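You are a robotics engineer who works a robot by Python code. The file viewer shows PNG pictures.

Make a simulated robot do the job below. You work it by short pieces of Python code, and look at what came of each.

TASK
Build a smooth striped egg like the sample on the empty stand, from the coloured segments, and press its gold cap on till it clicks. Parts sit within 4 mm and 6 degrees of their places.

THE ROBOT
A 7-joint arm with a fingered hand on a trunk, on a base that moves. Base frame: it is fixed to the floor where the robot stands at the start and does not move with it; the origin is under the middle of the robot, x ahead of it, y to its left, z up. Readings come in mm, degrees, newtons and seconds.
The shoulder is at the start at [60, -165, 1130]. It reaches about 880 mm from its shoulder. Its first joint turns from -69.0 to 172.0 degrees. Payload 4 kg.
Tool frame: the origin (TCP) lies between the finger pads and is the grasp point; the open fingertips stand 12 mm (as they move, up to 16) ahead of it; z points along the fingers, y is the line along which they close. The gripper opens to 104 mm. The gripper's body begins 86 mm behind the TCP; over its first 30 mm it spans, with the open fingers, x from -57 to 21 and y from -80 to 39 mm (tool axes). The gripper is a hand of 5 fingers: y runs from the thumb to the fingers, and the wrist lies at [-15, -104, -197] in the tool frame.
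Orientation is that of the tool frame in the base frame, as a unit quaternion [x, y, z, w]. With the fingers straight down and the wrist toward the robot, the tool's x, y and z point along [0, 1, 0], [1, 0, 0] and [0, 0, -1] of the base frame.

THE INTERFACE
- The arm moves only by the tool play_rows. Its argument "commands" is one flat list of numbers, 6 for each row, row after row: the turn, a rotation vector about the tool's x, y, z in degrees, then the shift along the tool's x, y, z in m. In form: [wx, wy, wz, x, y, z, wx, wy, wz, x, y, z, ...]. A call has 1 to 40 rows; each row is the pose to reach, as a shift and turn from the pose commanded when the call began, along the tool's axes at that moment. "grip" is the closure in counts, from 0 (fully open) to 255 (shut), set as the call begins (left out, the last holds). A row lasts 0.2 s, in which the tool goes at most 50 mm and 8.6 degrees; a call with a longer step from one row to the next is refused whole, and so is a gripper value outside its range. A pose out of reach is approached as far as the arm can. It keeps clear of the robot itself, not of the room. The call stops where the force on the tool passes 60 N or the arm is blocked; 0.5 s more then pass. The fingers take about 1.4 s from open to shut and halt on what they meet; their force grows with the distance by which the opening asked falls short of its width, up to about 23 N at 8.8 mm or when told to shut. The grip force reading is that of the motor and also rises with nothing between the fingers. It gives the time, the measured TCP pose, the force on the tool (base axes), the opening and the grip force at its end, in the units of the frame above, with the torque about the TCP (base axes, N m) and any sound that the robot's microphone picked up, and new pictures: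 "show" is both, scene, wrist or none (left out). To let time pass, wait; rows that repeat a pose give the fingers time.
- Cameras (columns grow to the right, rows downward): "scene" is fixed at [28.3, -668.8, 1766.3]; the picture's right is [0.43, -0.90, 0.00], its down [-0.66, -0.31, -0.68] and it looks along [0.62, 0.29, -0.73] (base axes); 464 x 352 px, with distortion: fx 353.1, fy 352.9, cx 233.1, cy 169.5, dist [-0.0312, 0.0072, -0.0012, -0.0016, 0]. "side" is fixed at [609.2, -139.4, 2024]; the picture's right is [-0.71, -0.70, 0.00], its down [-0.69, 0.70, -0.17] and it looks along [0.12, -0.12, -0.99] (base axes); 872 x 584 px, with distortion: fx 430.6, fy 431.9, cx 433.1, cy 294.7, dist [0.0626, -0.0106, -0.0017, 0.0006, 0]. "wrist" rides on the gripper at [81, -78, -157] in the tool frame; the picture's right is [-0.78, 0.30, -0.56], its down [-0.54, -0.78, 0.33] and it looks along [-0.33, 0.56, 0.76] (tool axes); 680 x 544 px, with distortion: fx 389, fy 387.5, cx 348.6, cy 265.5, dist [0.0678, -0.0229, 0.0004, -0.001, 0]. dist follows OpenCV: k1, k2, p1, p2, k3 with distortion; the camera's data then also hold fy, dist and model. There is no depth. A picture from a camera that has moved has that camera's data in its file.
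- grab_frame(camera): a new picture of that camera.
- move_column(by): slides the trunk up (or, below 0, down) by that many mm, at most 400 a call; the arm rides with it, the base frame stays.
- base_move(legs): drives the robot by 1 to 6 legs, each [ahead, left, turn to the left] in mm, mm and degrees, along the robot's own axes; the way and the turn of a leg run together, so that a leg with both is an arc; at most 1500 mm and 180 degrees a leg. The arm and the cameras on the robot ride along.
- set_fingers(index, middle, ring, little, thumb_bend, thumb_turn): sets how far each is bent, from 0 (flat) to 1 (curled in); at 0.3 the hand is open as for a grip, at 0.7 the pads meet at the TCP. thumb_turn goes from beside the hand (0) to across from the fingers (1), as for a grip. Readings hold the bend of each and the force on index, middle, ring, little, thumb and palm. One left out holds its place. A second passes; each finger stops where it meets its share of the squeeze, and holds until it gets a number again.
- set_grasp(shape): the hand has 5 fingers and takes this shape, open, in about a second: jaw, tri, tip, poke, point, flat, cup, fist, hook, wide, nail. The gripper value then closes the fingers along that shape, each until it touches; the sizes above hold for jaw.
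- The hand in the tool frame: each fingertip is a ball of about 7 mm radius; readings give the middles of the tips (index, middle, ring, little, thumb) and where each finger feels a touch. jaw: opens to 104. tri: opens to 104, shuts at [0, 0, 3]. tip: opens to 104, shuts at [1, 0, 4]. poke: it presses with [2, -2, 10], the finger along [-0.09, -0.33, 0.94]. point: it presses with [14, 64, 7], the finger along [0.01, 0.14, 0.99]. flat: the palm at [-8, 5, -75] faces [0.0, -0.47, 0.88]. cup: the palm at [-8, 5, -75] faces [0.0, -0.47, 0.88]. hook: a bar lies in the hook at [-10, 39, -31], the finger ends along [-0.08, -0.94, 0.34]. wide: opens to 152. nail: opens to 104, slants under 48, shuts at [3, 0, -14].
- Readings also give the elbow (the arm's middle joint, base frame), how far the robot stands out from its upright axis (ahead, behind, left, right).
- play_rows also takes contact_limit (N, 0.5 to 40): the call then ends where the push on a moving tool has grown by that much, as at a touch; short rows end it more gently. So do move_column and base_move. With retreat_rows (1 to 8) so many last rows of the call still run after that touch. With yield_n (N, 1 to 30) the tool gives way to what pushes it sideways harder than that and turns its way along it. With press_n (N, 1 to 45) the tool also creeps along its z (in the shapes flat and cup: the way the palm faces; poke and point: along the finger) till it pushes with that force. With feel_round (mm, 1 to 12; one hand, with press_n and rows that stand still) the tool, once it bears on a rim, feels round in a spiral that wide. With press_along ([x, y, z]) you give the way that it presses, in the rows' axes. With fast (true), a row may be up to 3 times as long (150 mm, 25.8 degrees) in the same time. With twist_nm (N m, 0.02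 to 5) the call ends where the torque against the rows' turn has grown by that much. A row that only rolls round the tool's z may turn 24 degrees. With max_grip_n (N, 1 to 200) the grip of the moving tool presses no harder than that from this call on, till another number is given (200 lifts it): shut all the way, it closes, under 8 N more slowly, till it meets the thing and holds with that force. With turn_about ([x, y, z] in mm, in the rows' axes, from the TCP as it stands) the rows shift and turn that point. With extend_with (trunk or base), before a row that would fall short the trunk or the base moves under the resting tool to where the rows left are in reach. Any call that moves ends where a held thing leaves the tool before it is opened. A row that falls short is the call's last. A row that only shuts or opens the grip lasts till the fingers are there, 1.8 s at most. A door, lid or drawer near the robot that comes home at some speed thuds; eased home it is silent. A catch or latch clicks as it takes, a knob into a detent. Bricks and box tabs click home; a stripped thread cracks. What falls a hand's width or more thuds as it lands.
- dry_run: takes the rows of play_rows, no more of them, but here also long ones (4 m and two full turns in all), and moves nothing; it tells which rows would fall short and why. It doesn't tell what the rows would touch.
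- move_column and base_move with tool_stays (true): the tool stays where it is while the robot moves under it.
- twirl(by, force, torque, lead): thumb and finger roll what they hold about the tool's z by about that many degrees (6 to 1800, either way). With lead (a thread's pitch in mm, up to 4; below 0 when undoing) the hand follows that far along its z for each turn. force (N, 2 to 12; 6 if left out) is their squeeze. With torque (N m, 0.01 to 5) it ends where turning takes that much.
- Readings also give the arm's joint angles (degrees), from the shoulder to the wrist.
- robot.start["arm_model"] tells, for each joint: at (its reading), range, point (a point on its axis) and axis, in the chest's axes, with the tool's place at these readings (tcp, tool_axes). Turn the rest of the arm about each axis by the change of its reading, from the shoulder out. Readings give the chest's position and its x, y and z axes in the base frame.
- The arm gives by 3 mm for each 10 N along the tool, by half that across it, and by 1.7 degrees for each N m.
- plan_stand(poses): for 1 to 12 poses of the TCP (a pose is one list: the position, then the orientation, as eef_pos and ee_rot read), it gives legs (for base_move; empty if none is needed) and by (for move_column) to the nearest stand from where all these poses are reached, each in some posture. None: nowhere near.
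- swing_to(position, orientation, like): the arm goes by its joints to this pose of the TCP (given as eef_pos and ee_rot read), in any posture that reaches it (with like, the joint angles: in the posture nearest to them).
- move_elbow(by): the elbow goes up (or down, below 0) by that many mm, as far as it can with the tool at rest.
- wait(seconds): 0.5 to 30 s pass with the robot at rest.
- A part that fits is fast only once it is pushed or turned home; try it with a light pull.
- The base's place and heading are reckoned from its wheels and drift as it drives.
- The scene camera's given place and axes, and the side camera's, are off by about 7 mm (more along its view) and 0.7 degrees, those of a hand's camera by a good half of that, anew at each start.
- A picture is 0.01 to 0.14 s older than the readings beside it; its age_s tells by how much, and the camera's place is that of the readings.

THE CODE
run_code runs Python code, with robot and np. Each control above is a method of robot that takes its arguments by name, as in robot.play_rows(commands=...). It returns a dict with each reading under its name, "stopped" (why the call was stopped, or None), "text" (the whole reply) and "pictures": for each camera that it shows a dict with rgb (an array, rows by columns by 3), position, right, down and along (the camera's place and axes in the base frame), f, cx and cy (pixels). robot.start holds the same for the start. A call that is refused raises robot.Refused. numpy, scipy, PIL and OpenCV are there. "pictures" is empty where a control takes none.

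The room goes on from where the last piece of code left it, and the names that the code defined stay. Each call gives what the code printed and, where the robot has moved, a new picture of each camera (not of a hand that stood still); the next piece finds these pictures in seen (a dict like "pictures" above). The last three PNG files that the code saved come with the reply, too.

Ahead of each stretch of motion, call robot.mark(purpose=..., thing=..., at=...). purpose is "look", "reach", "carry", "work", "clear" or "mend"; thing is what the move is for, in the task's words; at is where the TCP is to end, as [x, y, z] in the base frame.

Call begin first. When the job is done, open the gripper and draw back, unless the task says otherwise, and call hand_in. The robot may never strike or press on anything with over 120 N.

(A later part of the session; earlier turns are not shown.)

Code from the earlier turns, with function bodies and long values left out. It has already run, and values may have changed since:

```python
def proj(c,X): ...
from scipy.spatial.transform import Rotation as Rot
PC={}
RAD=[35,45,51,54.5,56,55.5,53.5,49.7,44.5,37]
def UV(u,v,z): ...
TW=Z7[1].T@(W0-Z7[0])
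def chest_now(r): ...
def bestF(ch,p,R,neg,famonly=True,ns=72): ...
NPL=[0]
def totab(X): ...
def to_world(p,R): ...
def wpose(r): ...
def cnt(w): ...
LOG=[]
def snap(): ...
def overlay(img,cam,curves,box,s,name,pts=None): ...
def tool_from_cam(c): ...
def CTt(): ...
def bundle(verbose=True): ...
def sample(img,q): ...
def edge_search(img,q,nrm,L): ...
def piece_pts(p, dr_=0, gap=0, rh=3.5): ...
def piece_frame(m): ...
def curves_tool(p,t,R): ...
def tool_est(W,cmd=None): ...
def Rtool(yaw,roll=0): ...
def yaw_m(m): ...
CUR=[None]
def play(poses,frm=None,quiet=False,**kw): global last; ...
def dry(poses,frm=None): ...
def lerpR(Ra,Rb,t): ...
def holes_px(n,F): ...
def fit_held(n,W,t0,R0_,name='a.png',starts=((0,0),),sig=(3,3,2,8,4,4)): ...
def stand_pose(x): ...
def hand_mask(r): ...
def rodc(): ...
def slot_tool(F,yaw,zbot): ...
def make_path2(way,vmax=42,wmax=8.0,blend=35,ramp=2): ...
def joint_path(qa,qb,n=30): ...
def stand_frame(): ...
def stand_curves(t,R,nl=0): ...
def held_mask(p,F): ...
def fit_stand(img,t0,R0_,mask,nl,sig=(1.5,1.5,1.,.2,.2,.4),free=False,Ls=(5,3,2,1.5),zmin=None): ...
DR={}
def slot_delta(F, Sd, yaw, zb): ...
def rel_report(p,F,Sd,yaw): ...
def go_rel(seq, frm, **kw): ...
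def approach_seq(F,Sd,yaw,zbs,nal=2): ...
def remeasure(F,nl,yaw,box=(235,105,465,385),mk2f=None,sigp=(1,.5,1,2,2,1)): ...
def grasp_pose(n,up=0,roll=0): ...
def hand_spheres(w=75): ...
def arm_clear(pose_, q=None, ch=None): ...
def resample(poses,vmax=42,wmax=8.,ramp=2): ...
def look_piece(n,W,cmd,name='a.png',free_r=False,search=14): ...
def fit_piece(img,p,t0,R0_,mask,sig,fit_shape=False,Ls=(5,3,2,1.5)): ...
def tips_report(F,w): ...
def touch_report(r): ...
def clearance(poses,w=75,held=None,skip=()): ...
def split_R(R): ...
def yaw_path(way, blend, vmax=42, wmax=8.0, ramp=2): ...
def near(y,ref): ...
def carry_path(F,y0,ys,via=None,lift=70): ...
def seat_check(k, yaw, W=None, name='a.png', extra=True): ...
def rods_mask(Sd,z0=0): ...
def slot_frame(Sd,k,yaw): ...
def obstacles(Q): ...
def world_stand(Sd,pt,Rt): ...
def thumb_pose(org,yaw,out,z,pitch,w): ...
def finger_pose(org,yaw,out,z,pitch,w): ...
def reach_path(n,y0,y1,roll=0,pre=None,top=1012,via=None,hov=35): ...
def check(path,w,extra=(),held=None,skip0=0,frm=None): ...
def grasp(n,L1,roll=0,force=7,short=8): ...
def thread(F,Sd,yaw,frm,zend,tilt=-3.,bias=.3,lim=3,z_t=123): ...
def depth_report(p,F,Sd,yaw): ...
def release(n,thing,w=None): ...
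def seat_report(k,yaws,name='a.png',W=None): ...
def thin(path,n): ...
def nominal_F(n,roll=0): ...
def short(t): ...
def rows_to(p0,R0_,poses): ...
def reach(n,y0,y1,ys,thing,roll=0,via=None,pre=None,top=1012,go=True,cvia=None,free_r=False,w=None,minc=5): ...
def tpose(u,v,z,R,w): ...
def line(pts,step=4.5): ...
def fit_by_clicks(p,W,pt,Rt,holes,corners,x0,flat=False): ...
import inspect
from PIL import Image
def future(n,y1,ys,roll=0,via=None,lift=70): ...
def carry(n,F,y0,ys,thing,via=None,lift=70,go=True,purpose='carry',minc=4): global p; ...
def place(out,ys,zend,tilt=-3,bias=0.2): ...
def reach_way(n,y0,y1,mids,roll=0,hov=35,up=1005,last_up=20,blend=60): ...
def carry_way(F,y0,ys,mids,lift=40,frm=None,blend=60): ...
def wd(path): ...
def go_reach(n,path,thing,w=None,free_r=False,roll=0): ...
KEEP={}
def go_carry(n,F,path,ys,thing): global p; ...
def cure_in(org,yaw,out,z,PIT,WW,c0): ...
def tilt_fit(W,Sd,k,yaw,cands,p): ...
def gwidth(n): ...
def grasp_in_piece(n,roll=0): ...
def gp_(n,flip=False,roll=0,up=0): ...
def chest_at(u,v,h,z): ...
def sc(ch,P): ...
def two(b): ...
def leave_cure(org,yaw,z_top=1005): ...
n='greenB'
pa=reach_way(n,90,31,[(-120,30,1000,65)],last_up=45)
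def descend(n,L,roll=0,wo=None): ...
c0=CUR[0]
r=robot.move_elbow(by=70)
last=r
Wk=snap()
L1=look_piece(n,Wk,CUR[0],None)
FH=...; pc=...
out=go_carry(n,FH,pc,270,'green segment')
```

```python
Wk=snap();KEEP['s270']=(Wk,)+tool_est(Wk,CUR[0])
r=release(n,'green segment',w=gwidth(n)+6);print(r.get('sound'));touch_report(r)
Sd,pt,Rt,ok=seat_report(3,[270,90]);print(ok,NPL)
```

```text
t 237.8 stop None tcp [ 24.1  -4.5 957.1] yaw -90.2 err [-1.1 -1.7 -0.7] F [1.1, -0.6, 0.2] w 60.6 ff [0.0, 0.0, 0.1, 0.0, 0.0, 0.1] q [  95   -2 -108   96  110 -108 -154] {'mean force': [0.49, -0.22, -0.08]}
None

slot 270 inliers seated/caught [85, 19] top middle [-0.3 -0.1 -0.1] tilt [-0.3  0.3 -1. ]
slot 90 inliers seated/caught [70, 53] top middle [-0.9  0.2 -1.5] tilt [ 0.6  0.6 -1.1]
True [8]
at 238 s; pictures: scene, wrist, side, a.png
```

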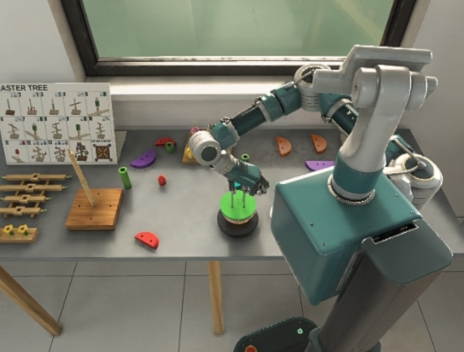

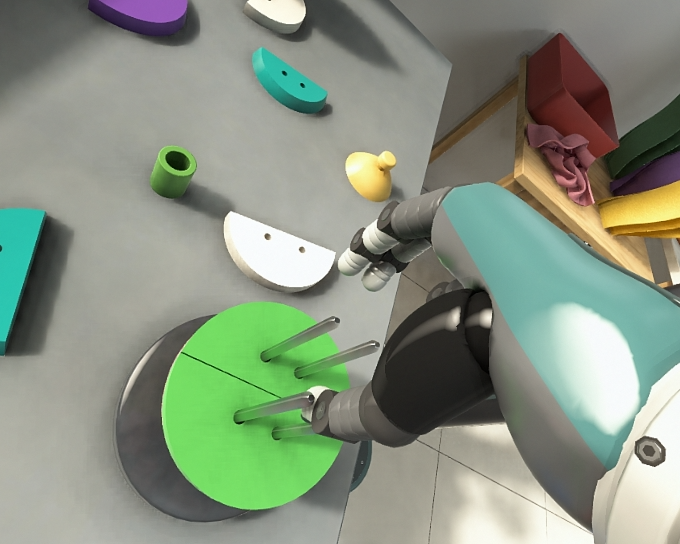

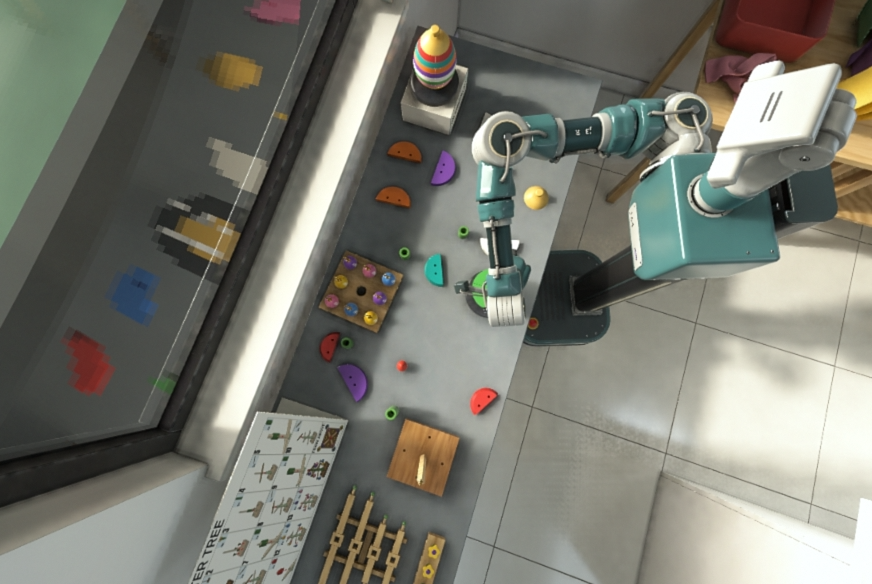

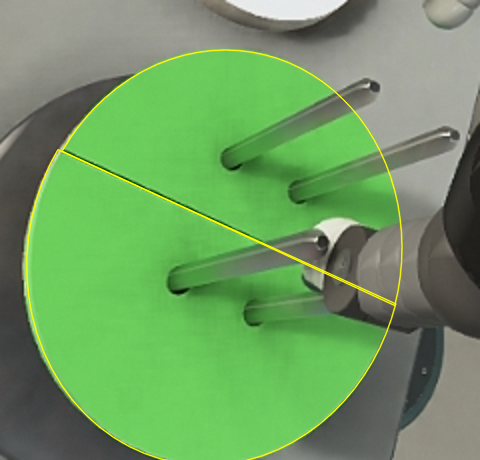

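```python
Wk=snap()
def big(img,box,s): return Image.fromarray(img).crop(box).resize(((box[2]-box[0])*s,(box[3]-box[1])*s),Image.LANCZOS)
a=big(KEEP['pinkA_hov'][0]['rgb'],(320,200,440,300),6);b=big(KEEP['greenB_hov'][0]['rgb'],(285,365,405,465),6)
im=Image.new('RGB',(1440,600));im.paste(a,(0,0));im.paste(b,(720,0));im.save('a.png')
big(Wk['rgb'],(140,280,380,530),4).save('b.png')
```

```text
at 238 s; pictures: a.png, b.png
```

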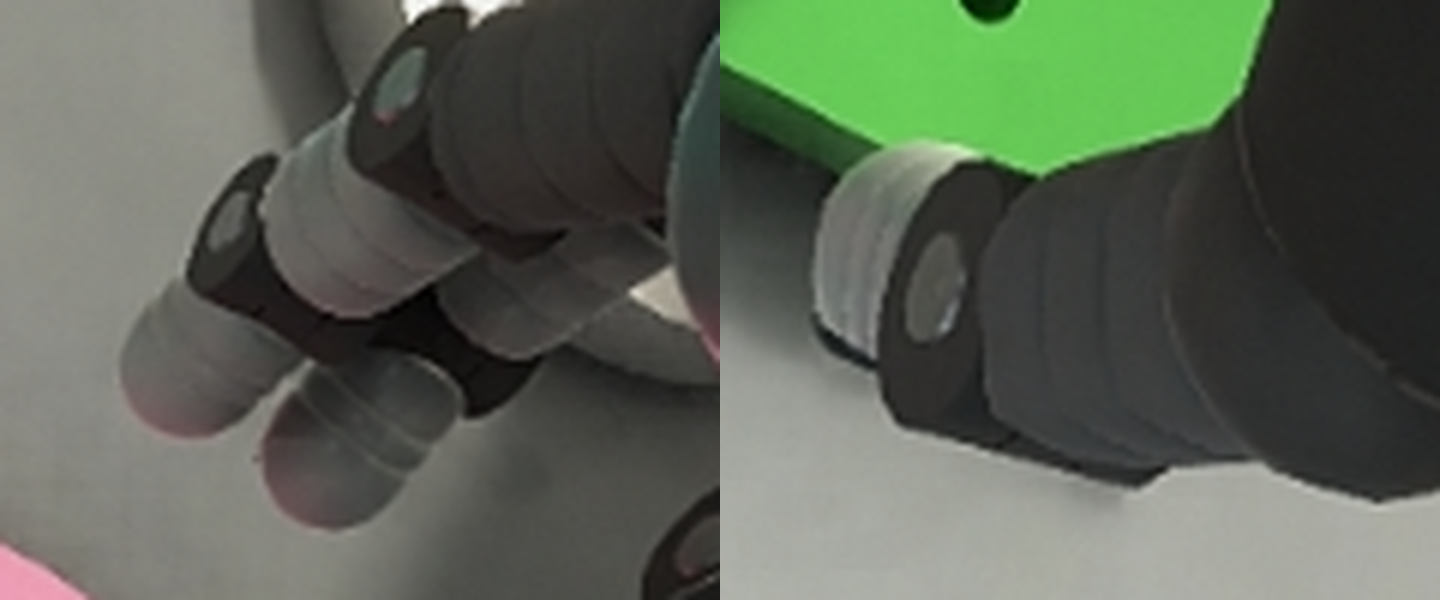

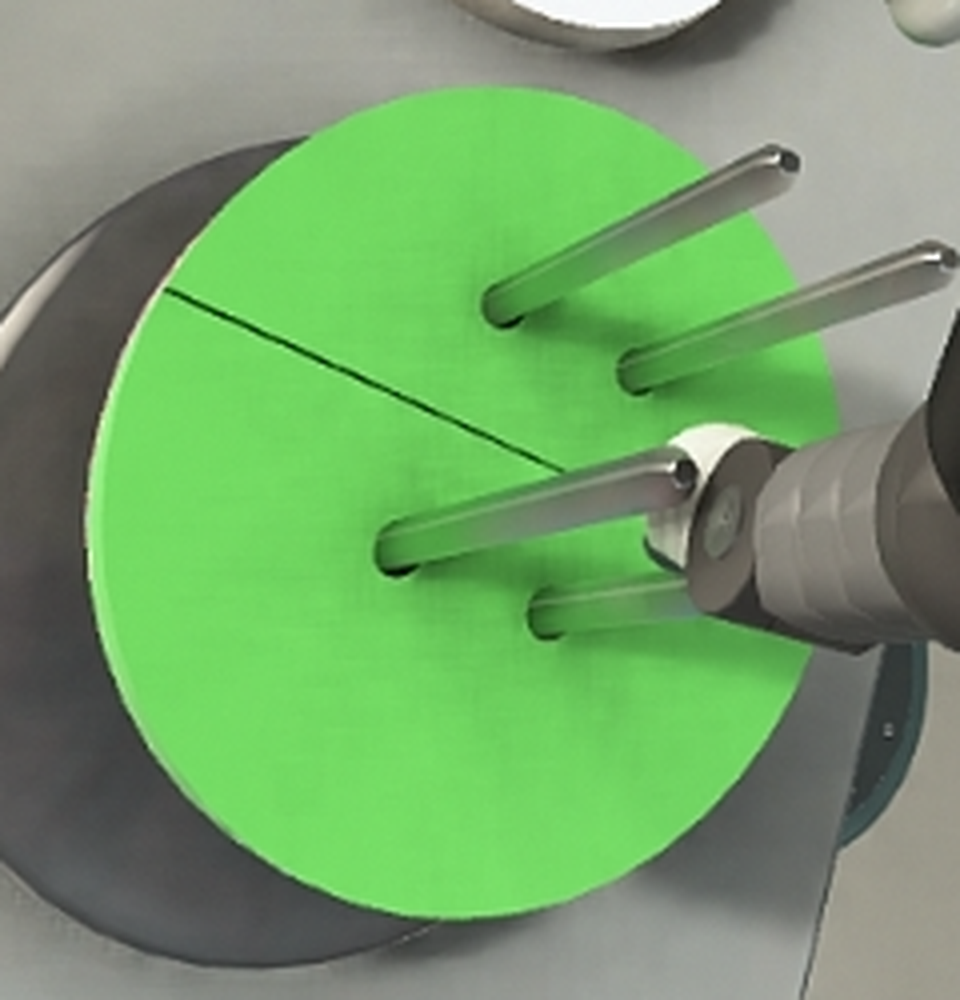

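```python
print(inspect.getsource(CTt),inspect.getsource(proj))
def cam_world(K):
    W,pt,Rt=K;c=dict(CTt())
    for k in('right','down','along'): c[k]=Rt@c[k]
    c['position']=pt+Rt@c['position'];return c
def circ(u,v,z,r): return np.array([UV(u+r*np.cos(a),v+r*np.sin(a),z) for a in np.linspace(0,2*np.pi,60)])
cv=[circ(511,330,923+14*k,RAD[k]) for k in range(0,5)]+[circ(511,330,890,68),circ(511,330,913,68)]+[np.array([UV(433,256,800),UV(433,256,888),UV(592,256,888),UV(592,256,800),UV(433,256,800)])]
def piece_curves(n):
    p=PC[n];return [c for c in curves_tool(p,p['c'],piece_frame(p['m']))]
overlay(KEEP['pinkA_hov'][0]['rgb'],cam_world(KEEP['pinkA_hov']),cv+piece_curves('whiteA')+piece_curves('tealA')+piece_curves('purpleA'),(200,0,680,270),2,'a.png')
overlay(KEEP['greenA_hov'][0]['rgb'],cam_world(KEEP['greenA_hov']),cv+piece_curves('whiteA')+piece_curves('orangeA'),(400,0,680,300),3,'b.png')
n='whiteA';PC[n]['gp']=(11.7,12.2)
ch=to_world(*chest_now(last))
for roll in(0,12,14,16,18):
    P=grasp_pose(n,0,roll);print(roll,totab(P[0]+P[1]@TW).round(),clearance([P,grasp_pose(n,35,roll)],68,skip=('table',)),bestF(ch,*P,True),bestF(ch,*slot_tool(nominal_F(n,roll),180,945),True))
```

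```text
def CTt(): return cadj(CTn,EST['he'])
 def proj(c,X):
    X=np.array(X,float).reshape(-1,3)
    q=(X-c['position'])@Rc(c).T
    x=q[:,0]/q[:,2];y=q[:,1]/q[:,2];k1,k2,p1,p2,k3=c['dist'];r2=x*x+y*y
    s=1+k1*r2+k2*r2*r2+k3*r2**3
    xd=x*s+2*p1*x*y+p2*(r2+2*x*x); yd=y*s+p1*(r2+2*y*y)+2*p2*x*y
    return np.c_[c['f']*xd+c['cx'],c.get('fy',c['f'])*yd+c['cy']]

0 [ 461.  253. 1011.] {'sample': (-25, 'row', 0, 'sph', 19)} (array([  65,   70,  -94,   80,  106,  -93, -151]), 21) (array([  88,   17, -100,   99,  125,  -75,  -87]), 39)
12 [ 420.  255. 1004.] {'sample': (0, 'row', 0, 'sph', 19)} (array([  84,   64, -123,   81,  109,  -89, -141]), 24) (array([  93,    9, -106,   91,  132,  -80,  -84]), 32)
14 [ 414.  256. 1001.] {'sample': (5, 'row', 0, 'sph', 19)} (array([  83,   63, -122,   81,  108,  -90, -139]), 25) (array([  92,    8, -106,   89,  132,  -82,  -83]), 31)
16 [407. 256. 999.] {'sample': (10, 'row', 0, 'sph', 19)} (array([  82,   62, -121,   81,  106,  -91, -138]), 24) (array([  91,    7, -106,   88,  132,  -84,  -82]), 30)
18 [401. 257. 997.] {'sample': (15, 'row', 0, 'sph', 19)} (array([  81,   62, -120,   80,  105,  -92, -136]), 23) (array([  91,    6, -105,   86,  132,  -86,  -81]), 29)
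at 238 s; pictures: a.png, b.png
```

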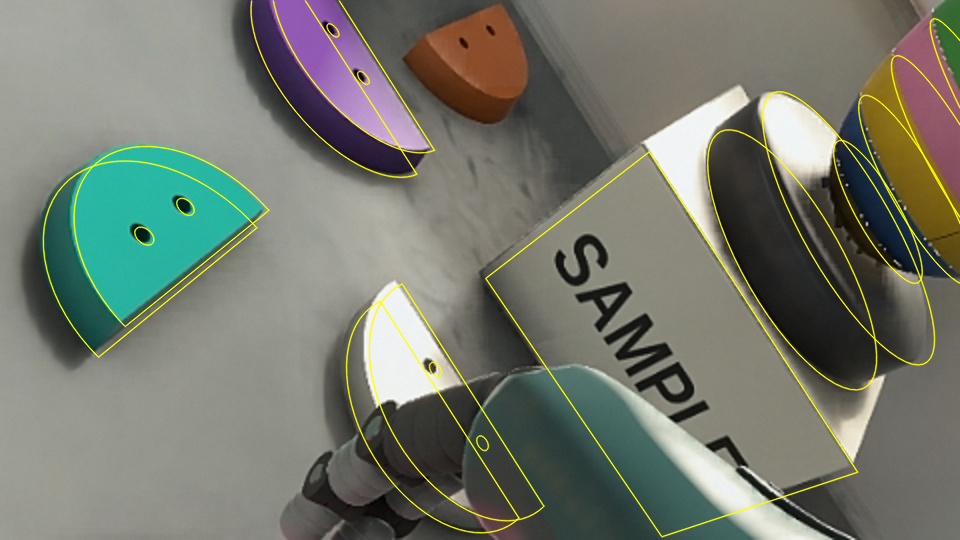

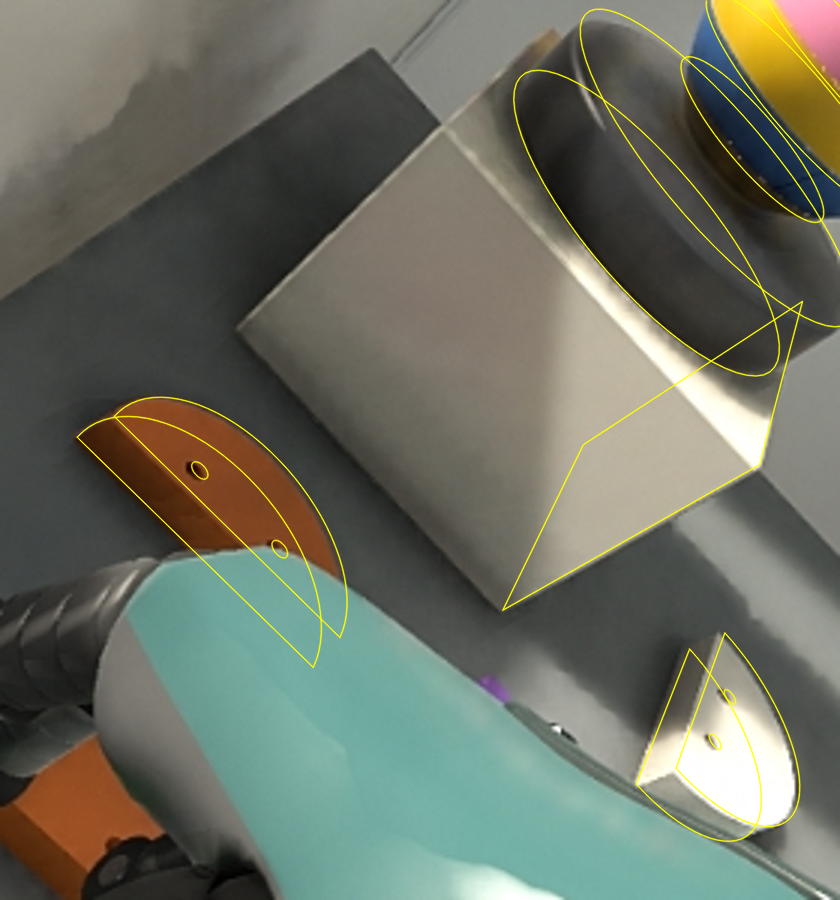

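```python
RL_=14
pa=reach_way(n,270,177,[(120,30,1010,240),(360,120,930,185)],roll=RL_,last_up=25);F0=nominal_F(n,RL_)
print(len(pa),clearance(pa[2:]+[grasp_pose(n,0,RL_)],68,skip=('table',)))
pc=carry_way(F0,177,180,[(380,115,920,177),(120,0,0,179)],lift=35,frm=grasp_pose(n,0,RL_));full=thin(pa,20)+[grasp_pose(n,0,RL_)]+thin(pc,17)+[slot_tool(F0,180,940)]
print(len(pc),clearance(pc[2:],55,(PC[n],F0),('table',)),dry(full)[:350])
print(arm_clear(grasp_pose(n,0,RL_)))
```

```text
17 {'sample': (5, 'row', 15, 'sph', 19), 'rods': (20, 'row', 0, 'sph', 2)}
17 {'rods': (8, 'row', 14, 'sph', 34)} every row is in reach
[(996, 15, 'sample'), (1065, 15, 'sample'), (1112, 15, 'sample'), (1153, 15, 'sample'), (1187, 15, 'sample'), (1222, 15, 'sample')]
at 238 s; pictures: scene, wrist, side
```

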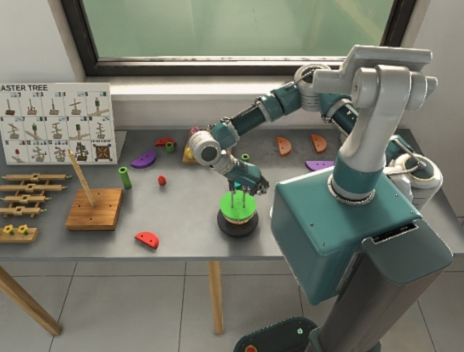

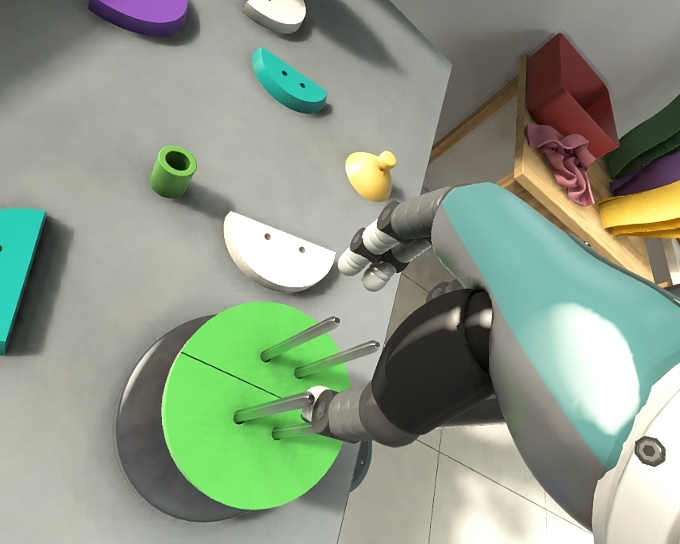

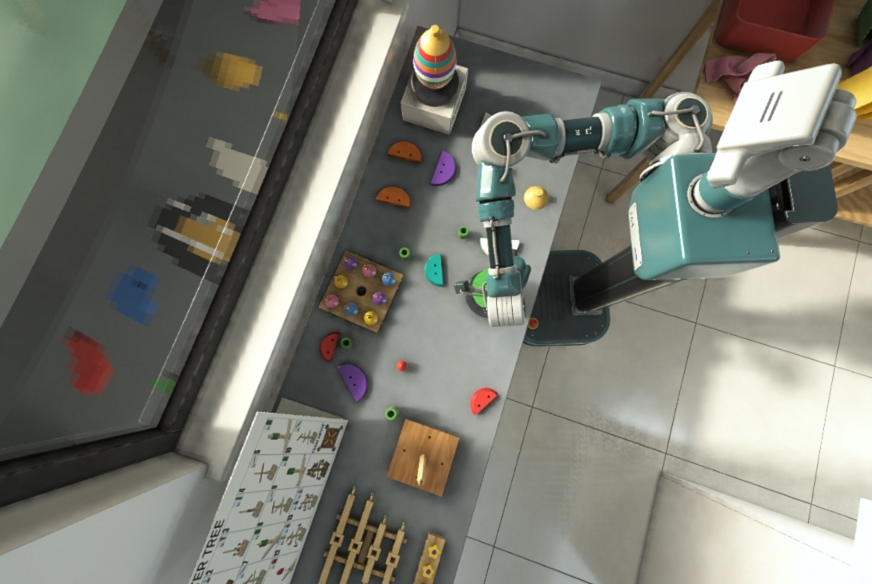

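```python
H=hand_spheres(62);Q=totab(np.array([p_+H[:,:3]@R_.T for p_,R_ in pa+[grasp_pose(n,0,RL_)]]));print((obstacles(Q)['sample']-H[:,3]).min(0).round())
L1=go_reach(n,pa,'white segment',w=61,free_r=True,roll=RL_);print(PC[n]['dr'],clearance([grasp_pose(n,0,RL_)],68,skip=('table',)))
```

```text
[149. 152.  76. 155. 160. 158. 161.  66.  77.  82. 120. 121. 140. 137. 113. 120.  64.  83.  38.   5.  26.  27.  42.]
t 242.2 stop None tcp [469.  146.2 847.3] yaw 176.5 err [ 0.   0.4 -2.3] F [-0.1, -0.5, -0.9] w 60.6 ff [0.0, 0.0, 0.1, 0.0, 0.0, 0.0] q [  90   65 -124   86  109  -93 -137] {}
elbow [ 566.   34. 1214.]
whiteA holes 1 shift [-1.2  1.1  0.3] dyaw 1.13 shape [ 0.08  0.01 -0.01] n 92 90 med 0.06 sd [0.22 0.18 0.52]
0.08427992376210557 {'sample': (9, 'row', 0, 'sph', 19)}
at 242 s; pictures: scene, wrist, side, c.png
```

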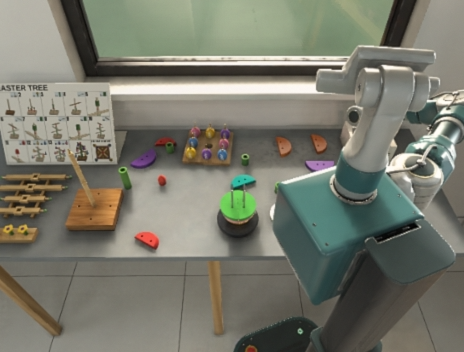

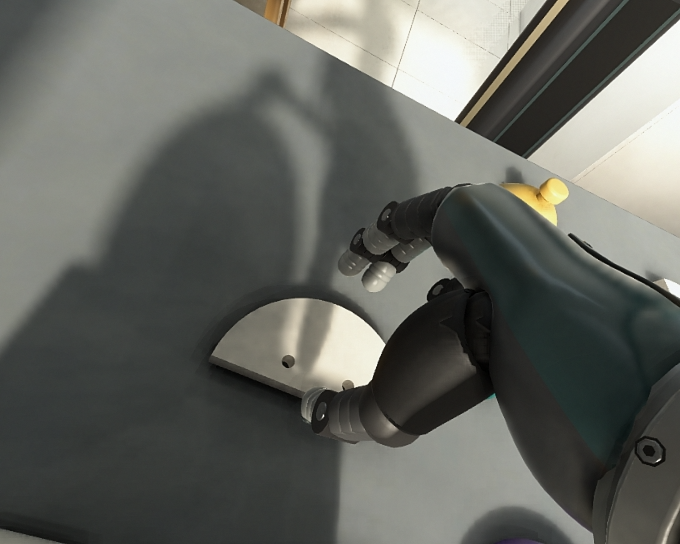

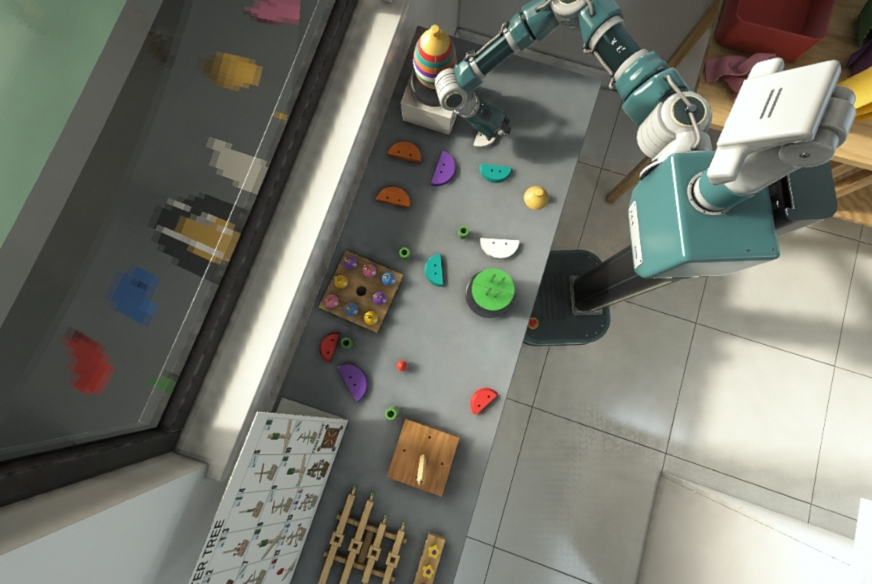

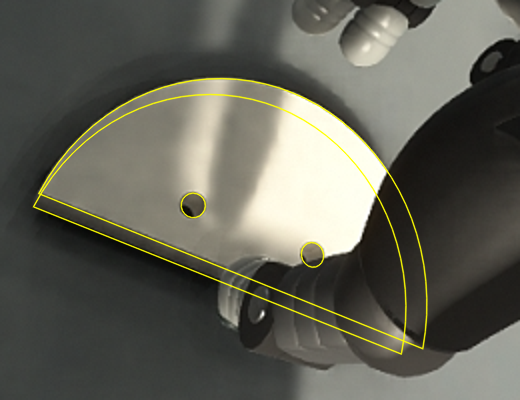

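```python
Wk=snap();KEEP['whiteA_hov']=(Wk,)+tool_est(Wk,CUR[0]);DR[5]=.06
FH=grasp(n,L1,RL_,force=8,short=11)
pc=carry_way(FH,177,180,[(380,115,920,177),(120,0,0,179)],lift=35);print(len(pc),clearance(pc,55,(PC[n],FH),('table',)),dry(pc+[slot_tool(FH,180,940)])[:200])
```

```text
t 244.7 stop None tcp [468.8 145.9 814.1] yaw 177.5 err [ 0.6 -0.2 -0.9] F [0.0, 0.3, 0.0] w 67.1 ff [0.0, 0.0, 0.1, 0.0, 0.1, 0.0] q [  85   62 -123   82  108  -89 -139] {}
whiteA holes 1 shift [ 0.8 -1.  -0.4] dyaw 0.1 shape [-0.05  0.02  0.01] n 94 94 med 0.08 sd [0.14 0.14 0.33]
finger heights [np.float64(14.9), np.float64(10.9), np.float64(13.1)] thumb x,y [-1.3 -6.5]
t 246.4 stop None tcp [467.2 146.5 813.9] yaw 177.5 err [-0.3  2.4 -0.3] F [-0.3, -0.3, 0.5] w 49.5 ff [3.6, 4.1, 0.0, 0.0, 7.2, 0.0] q [  85   62 -123   82  108  -89 -139] {'mean force': [-0.1, -0.24, 0.59], 'touch': [[7.4, 28.4, 4.5], [-8.1, 28.2, 4.0], None, None, [-0.6, -27.1, 3.2]]}
 touch 0 [7.4, 28.4, 4.5] dist 4.0 down 9.0; touch 1 [-8.1, 28.2, 4.0] dist 4.5 down 6.0; touch 4 [-0.6, -27.1, 3.2] dist 5.4 down 1.0;
held [  0.6 -27.2   1. ] turned [-0.3  0.2  0.4] 72 72
finger heights [np.float64(13.7), np.float64(9.7), np.float64(12.3)] thumb x,y [-0.2 -4.5]
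17 {'sample': (7, 'row', 0, 'sph', 19), 'rods': (8, 'row', 16, 'sph', 34)} every row is in reach
at 246 s; pictures: scene, wrist, side, b.png
```

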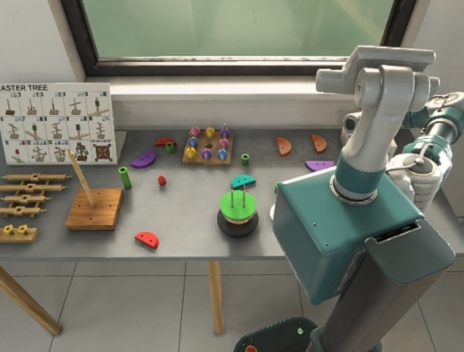

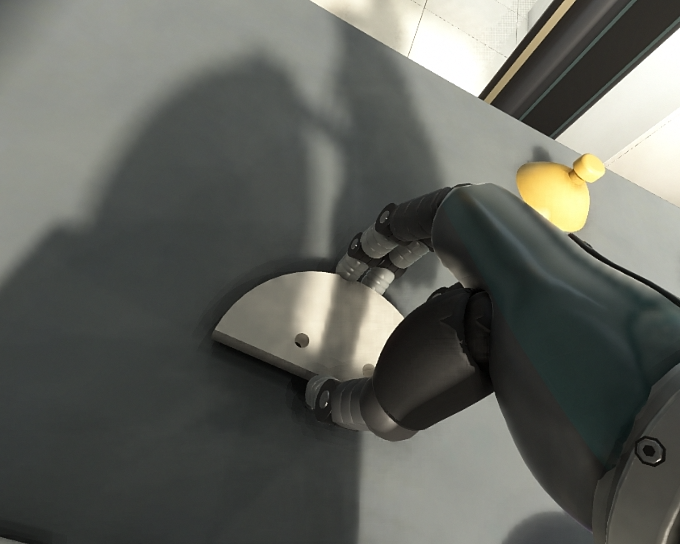

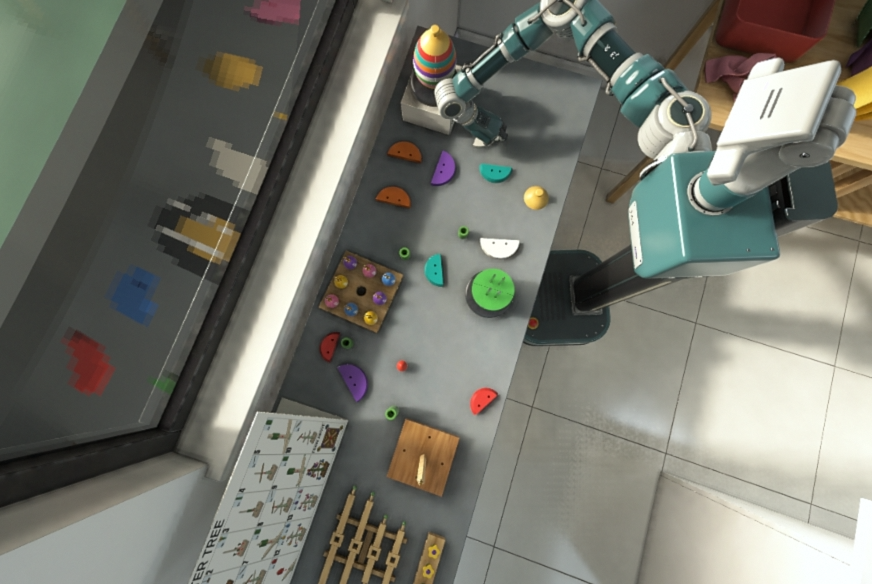

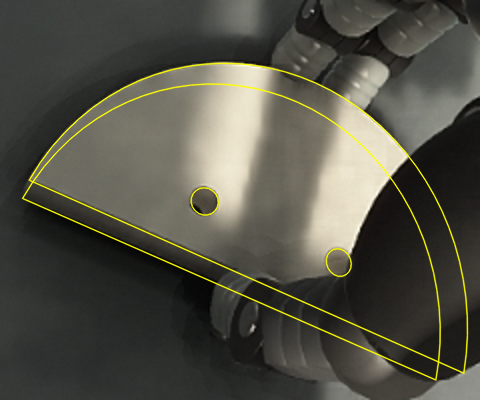

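```python
Wk=snap();KEEP['whiteA_low']=(Wk,)+tool_est(Wk,CUR[0])
out=go_carry(n,FH,pc,180,'white segment')
if out: o2=place(out,180,108,tilt=-3,bias=-0.7)
```

```text
t 250.2 stop None tcp [ -2.9 -29.4 996.8] yaw 179.8 err [0.  0.9 0.8] F [0.4, -0.1, 0.1] w 49.1 ff [3.0, 3.9, 0.0, 0.0, 6.9, 0.1] q [  96    8 -105   90  136  -84  -82] {'touch': [[7.7, 26.9, 4.7], [-7.9, 28.1, 3.5], None, None, [0.1, -26.3, 2.5]]}
 touch 0 [7.7, 26.9, 4.7] dist 5.3 down 8.0; touch 1 [-7.9, 28.1, 3.5] dist 4.7 down -5.0; touch 4 [0.1, -26.3, 2.5] dist 6.1 down -7.0;
held [  0.2 -27.1   1.1] [  0.4 -13.1  -0.1] 67 67
stand [ 0.76  0.62  0.47  0.06  0.1   0.04 -0.15  0.01] (53, 112) 158 [0.15 0.17 0.59 0.13 0.11 0.17]
holes from tips (along, out, down) [array([-1.09,  0.57, -8.64]), array([-1.1 ,  0.48, -9.13])] tilt [-0.2  0.8 -0.1]
t 254.0 stop stopped in row 15: the force on the tool changed by as much as was asked; the commanded pose now lies on the row's line, as far along as the tool got tcp [ -1.9 -27.7 963.2] yaw 179.9 err [-0.1  0.8  2.5] F [-2.1, -0.4, -0.6] w 49.1 ff [3.5, 4.8, 0.0, 0.1, 6.6, 0.0] q [  92    8 -106   88  134  -82  -86] {'touch': [[7.8, 27.9, 3.3], [-7.9, 28.5, 4.3], None, None, [-0.1, -25.8, 2.7]], 'stopped in row 15': "the force on the tool changed by as much as was asked; the commanded pose now lies on the row's line, as far along as the tool got"}
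 touch 0 [7.8, 27.9, 3.3] dist 5.3 down -3.0; touch 1 [-7.9, 28.5, 4.3] dist 4.3 down 7.0; touch 4 [-0.1, -25.8, 2.7] dist 5.4 down -13.0;
held [  0.4 -26.3   1.1] [  0.6 -13.   -0. ] 62 58
stand [ 0.41  0.3   0.22 -0.08  0.08  0.18  0.07  0.02] (51, 75) 112 [0.19 0.24 0.62 0.16 0.11 0.23]
holes from tips (along, out, down) [array([-0.75,  0.04, 25.25]), array([-0.75,  0.08, 25.38])] tilt [-2.  -0.2  0.1]
hole offsets top [array([-0.7, -0.4]), array([-0.7, -0.4])] bottom [array([-0.8,  0. ]), array([-0.8,  0.1])]
at 254 s; pictures: scene, wrist, side, a.png
```

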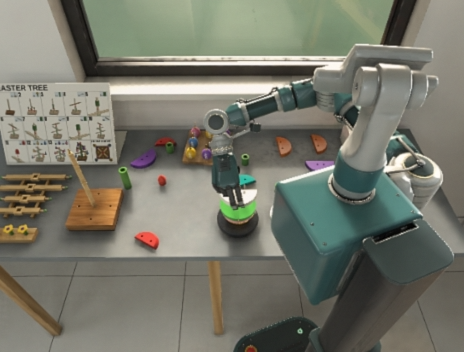

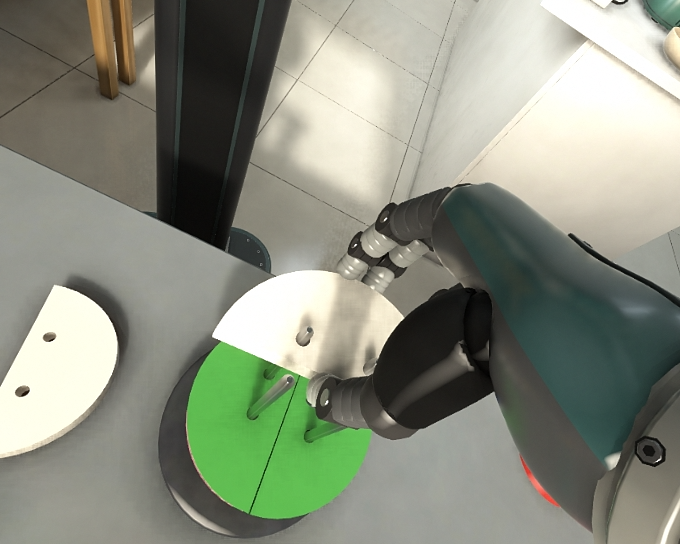

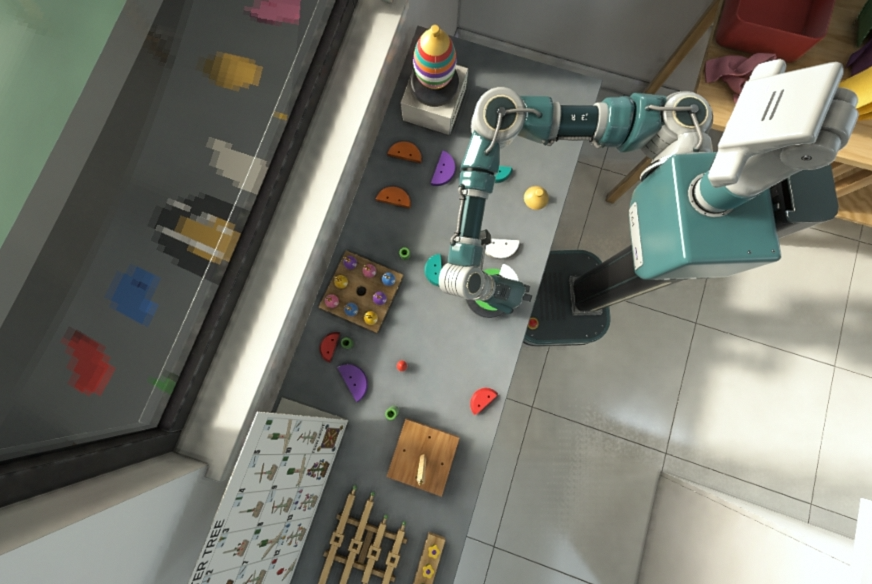

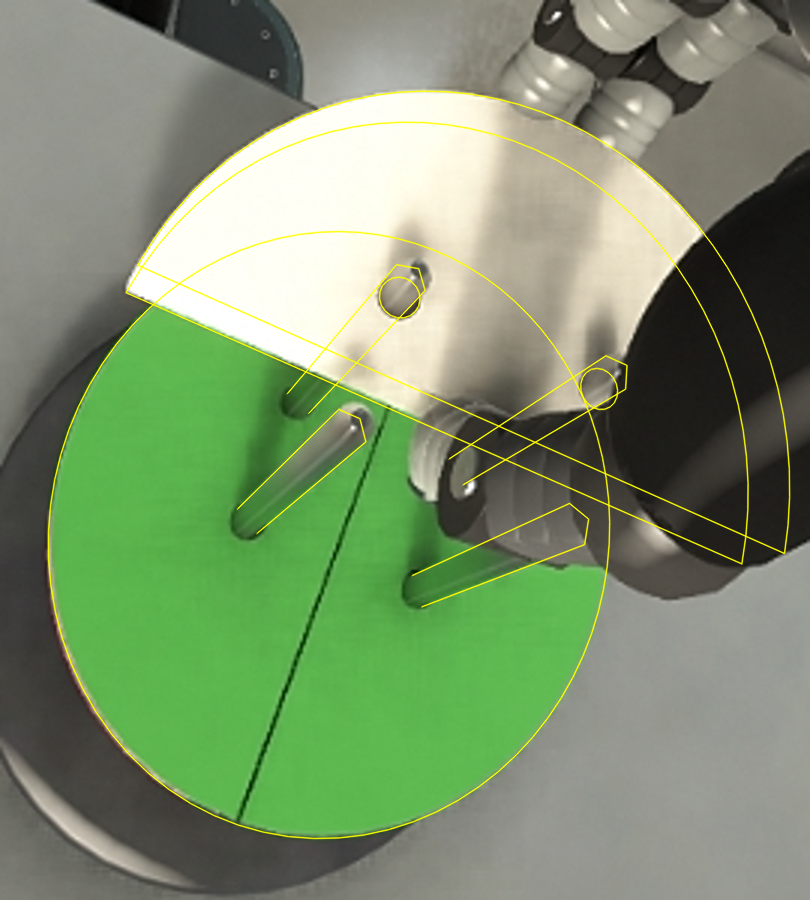

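```python
r=release(n,'white segment',w=gwidth(n)+7);print(r.get('sound'));touch_report(r)
Sd,pt,Rt,ok=seat_report(4,[180]);print(ok,NPL)
n='whiteB';PC[n]['gp']=(9.8,12.3)
pa=reach_way(n,180,105,[(125,-10,990,130)],last_up=50,blend=45);F0=nominal_F(n)
print(len(pa),clearance(pa[2:]+[grasp_pose(n)],68,skip=('table',)))
pc=carry_way(F0,105,0,[(135,60,0,50)],lift=70,frm=grasp_pose(n));full=thin(pa,16)+[grasp_pose(n)]+thin(pc,17)+[slot_tool(F0,0,940),slot_tool(F0,0,905)]
print(len(pc),min(wd(pa+pc)),clearance(pc[2:],55,(PC[n],F0),('table',)),dry(full)[:350])
```

```text
t 256.1 stop None tcp [ -2.7 -26.7 961.4] yaw 179.7 err [ 0.5  1.2 -1.8] F [-0.1, -0.6, -0.5] w 63.2 ff [0.0, 0.1, 0.0, 0.0, 0.0, 0.0] q [  92    8 -106   88  134  -82  -86] {'mean force': [-0.59, -0.1, -0.17]}
None

slot 180 inliers seated/caught [65, 45] top middle [ 0.2  0.6 -0.2] tilt [ 0.3 -0.2  0.1]
True [9]
14 {'rods': (18, 'row', 0, 'sph', 2), 'stand': (8, 'row', 12, 'sph', 4), 'egg': (18, 'row', 10, 'sph', 6)}
18 248 {'rods': (8, 'row', 15, 'sph', 34)} every row is in reach
at 256 s; pictures: scene, wrist, side, a.png
```

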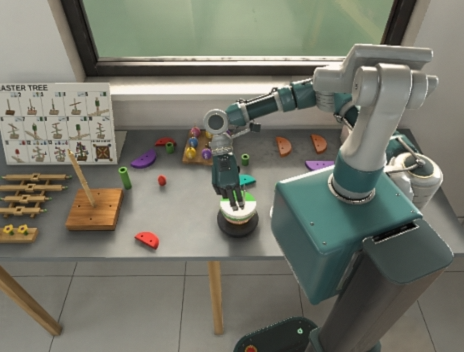

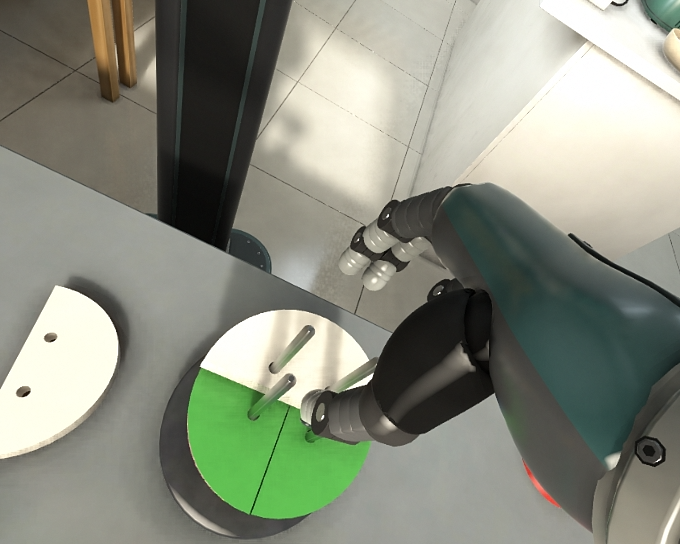

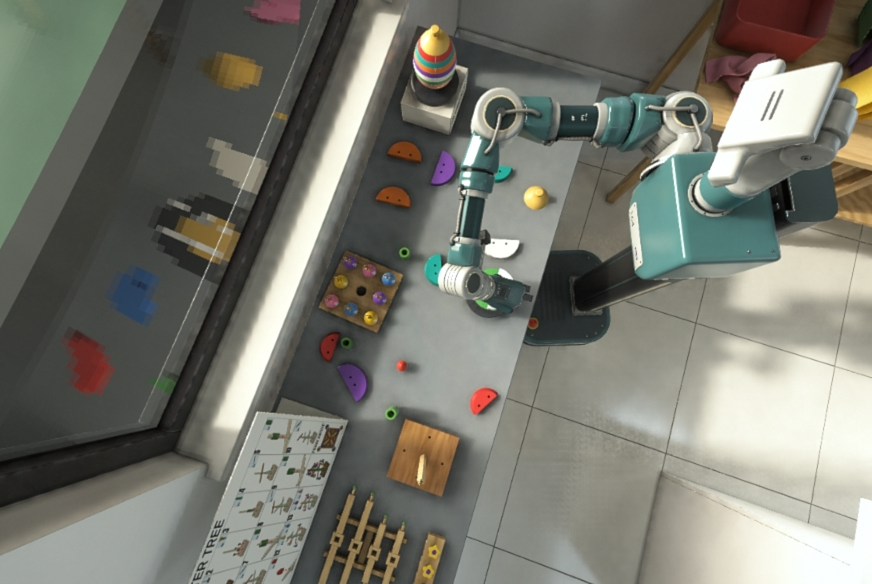

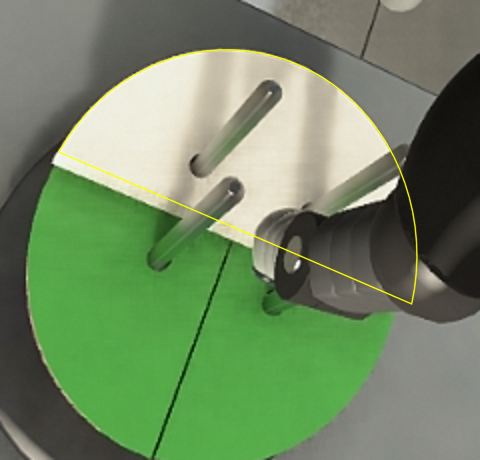

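```python
PC[n]['dr']=.06
L1=go_reach(n,pa,'white segment',w=63);print(clearance([grasp_pose(n)],68,skip=('table',)))
```

```text
t 259.3 stop None tcp [136.4   6.1 847.7] yaw 104.4 err [-0.2 -1.5 -1.1] F [-1.1, -0.5, -0.1] w 63.2 ff [0.1, 0.0, 0.0, 0.0, 0.1, 0.1] q [  87   52 -124  126   69  -27   -8] {}
elbow [ 506.   77. 1209.]
whiteB holes 2 shift [-0.1  0.8  0. ] dyaw -0.17 shape [ 0.01  0.02 -0.04] n 104 103 med 0.09 sd [0.15 0.13 0.36]
{'stand': (7, 'row', 0, 'sph', 4), 'egg': (23, 'row', 0, 'sph', 6)}
at 259 s; pictures: scene, wrist, side, c.png
```

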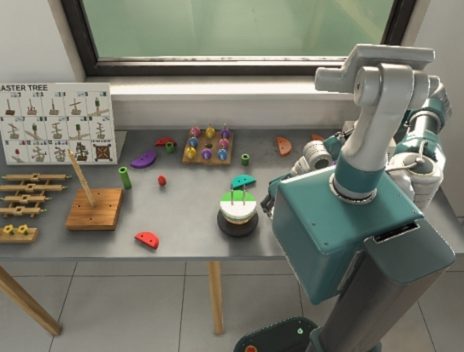

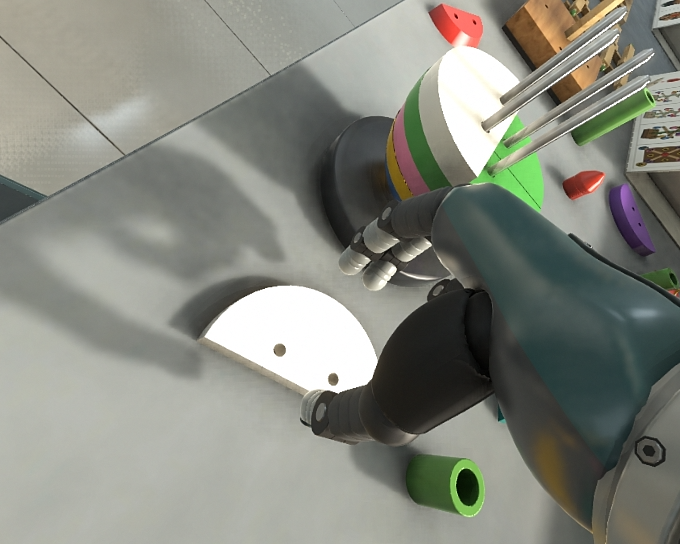

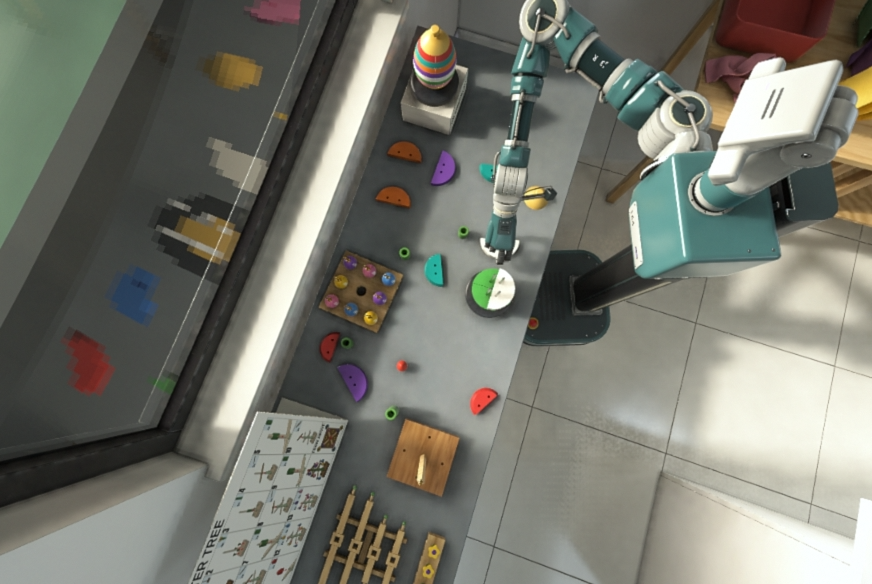

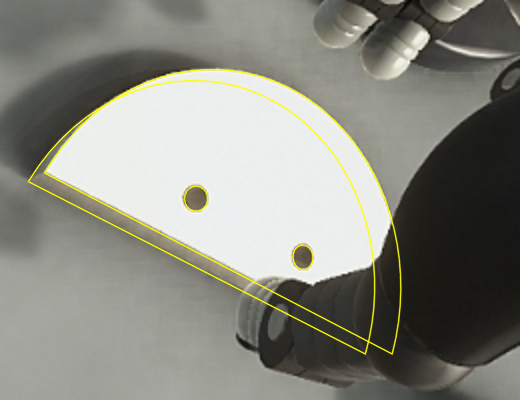

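```python
FH=grasp(n,L1,force=8,short=11)
def ok_grip(F,n,roll=0):
    t,R=grasp_in_piece(n,roll);a=np.degrees(Rot.from_matrix(F['R']@R).magnitude());f=last['finger forces']
    return a<4 and f[4]>5 and min(f[:2])>1.5
out=o2=None
if FH and ok_grip(FH,n):
    pc=carry_way(FH,105,0,[(115,90,0,50)],lift=70);cl=clearance(pc[2:],55,(PC[n],FH),('table',));d=dry(pc+[slot_tool(FH,0,930)]);print(len(pc),min(wd(pc)),cl,d[:200])
    if 'every' in d and min(v[0] for v in cl.values())>=6:
        out=go_carry(n,FH,pc,0,'white segment')
        if out: o2=place(out,0,100,tilt=-3,bias=-0.6)
```

```text
t 261.6 stop None tcp [134.5   7.5 814.2] yaw 103.9 err [0.2 0.  0.3] F [0.2, -0.2, 0.0] w 69.0 ff [0.1, 0.0, 0.0, 0.0, 0.1, 0.0] q [  81   51 -124  122   65  -24   -7] {}
whiteB holes 1 shift [ 0.6 -0.4  0.6] dyaw 0.13 shape [ 0.01  0.01 -0.03] n 92 91 med 0.08 sd [0.16 0.14 0.33]
finger heights [np.float64(9.7), np.float64(9.8), np.float64(12.0)] thumb x,y [ 0.2 -6.7]
t 263.7 stop None tcp [134.5   7.5 814.2] yaw 103.9 err [0.2 0.  0.3] F [0.2, -0.2, -0.3] w 49.0 ff [3.7, 3.7, 0.0, 0.0, 7.7, 0.0] q [  81   51 -124  122   65  -24   -7] {'mean force': [-0.16, 0.05, -0.07], 'touch': [[7.8, 27.1, 3.7], [-8.7, 27.5, 4.4], None, None, [-0.7, -28.2, 2.9]]}
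 touch 0 [7.8, 27.1, 3.7] dist 5.2 down 2.0; touch 1 [-8.7, 27.5, 4.4] dist 4.7 down 5.0; touch 4 [-0.7, -28.2, 2.9] dist 5.3 down -3.0;
held [ -0.1 -28.2  -0.5] turned [0.6 0.2 0.2] 71 71
finger heights [np.float64(9.4), np.float64(9.6), np.float64(11.0)] thumb x,y [ 0.1 -3.3]
18 277 {'rods': (8, 'row', 15, 'sph', 34), 'egg': (25, 'row', 0, 'sph', 6)} every row is in reach
t 267.7 stop None tcp [ -1.7  28.1 993.3] yaw -0.5 err [ 2.   1.6 -1. ] F [0.0, 1.1, -0.6] w 48.8 ff [3.8, 3.8, 0.0, 0.0, 7.7, 0.0] q [  96   10 -102  122   62 -102  132] {'touch': [[7.7, 27.6, 4.2], [-7.8, 26.2, 4.1], None, None, [-0.4, -27.5, 3.3]]}
 touch 0 [7.7, 27.6, 4.2] dist 4.8 down 9.0; touch 1 [-7.8, 26.2, 4.1] dist 6.1 down 1.0; touch 4 [-0.4, -27.5, 3.3] dist 4.9 down 7.0;
held [ -0.2 -28.1  -0.5] [-0.1  0.6 -0.3] 70 67
stand [ 0.08 -0.44  1.29  0.07  0.13 -0.08  0.45 -0.  ] (37, 141) 146 [0.26 0.13 0.66 0.11 0.17 0.12]
holes from tips (along, out, down) [array([ 0.48,  1.97, -6.6 ]), array([ 0.48,  1.92, -6.87])] tilt [ 0.4  0.4 -0.1]
t 271.5 stop None tcp [ -1.4  24.  952.6] yaw -0.7 err [-0.2  0.2  0.8] F [1.4, -0.3, 1.5] w 49.3 ff [4.3, 5.2, 0.0, 0.0, 7.2, 0.0] q [  92    7 -108  122   55 -103  136] {'touch': [[7.8, 26.6, 4.6], [-7.4, 27.5, 4.0], None, None, [-0.6, -26.6, 3.1]]}
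 touch 0 [7.8, 26.6, 4.6] dist 5.8 down 15.0; touch 1 [-7.4, 27.5, 4.0] dist 5.0 down 11.0; touch 4 [-0.6, -26.6, 3.1] dist 5.7 down 1.0;
held [ -0.2 -27.5  -0.6] [-0.2  2.2 -0.6] 68 62
stand [ 0.11 -0.04  1.58 -0.03  0.02 -0.05  0.27  0.04] (34, 57) 74 [0.31 0.22 0.74 0.15 0.17 0.19]
holes from tips (along, out, down) [array([ 0.31,  0.12, 35.75]), array([ 0.29, -0.03, 34.58])] tilt [-3.1  1.9 -0.2]
hole offsets top [array([-0.1, -0.6]), array([-0.2, -0.8])] bottom [array([0.3, 0.1]), array([ 0.3, -0. ])]
at 272 s; pictures: scene, wrist, side, b.png, a.png
```

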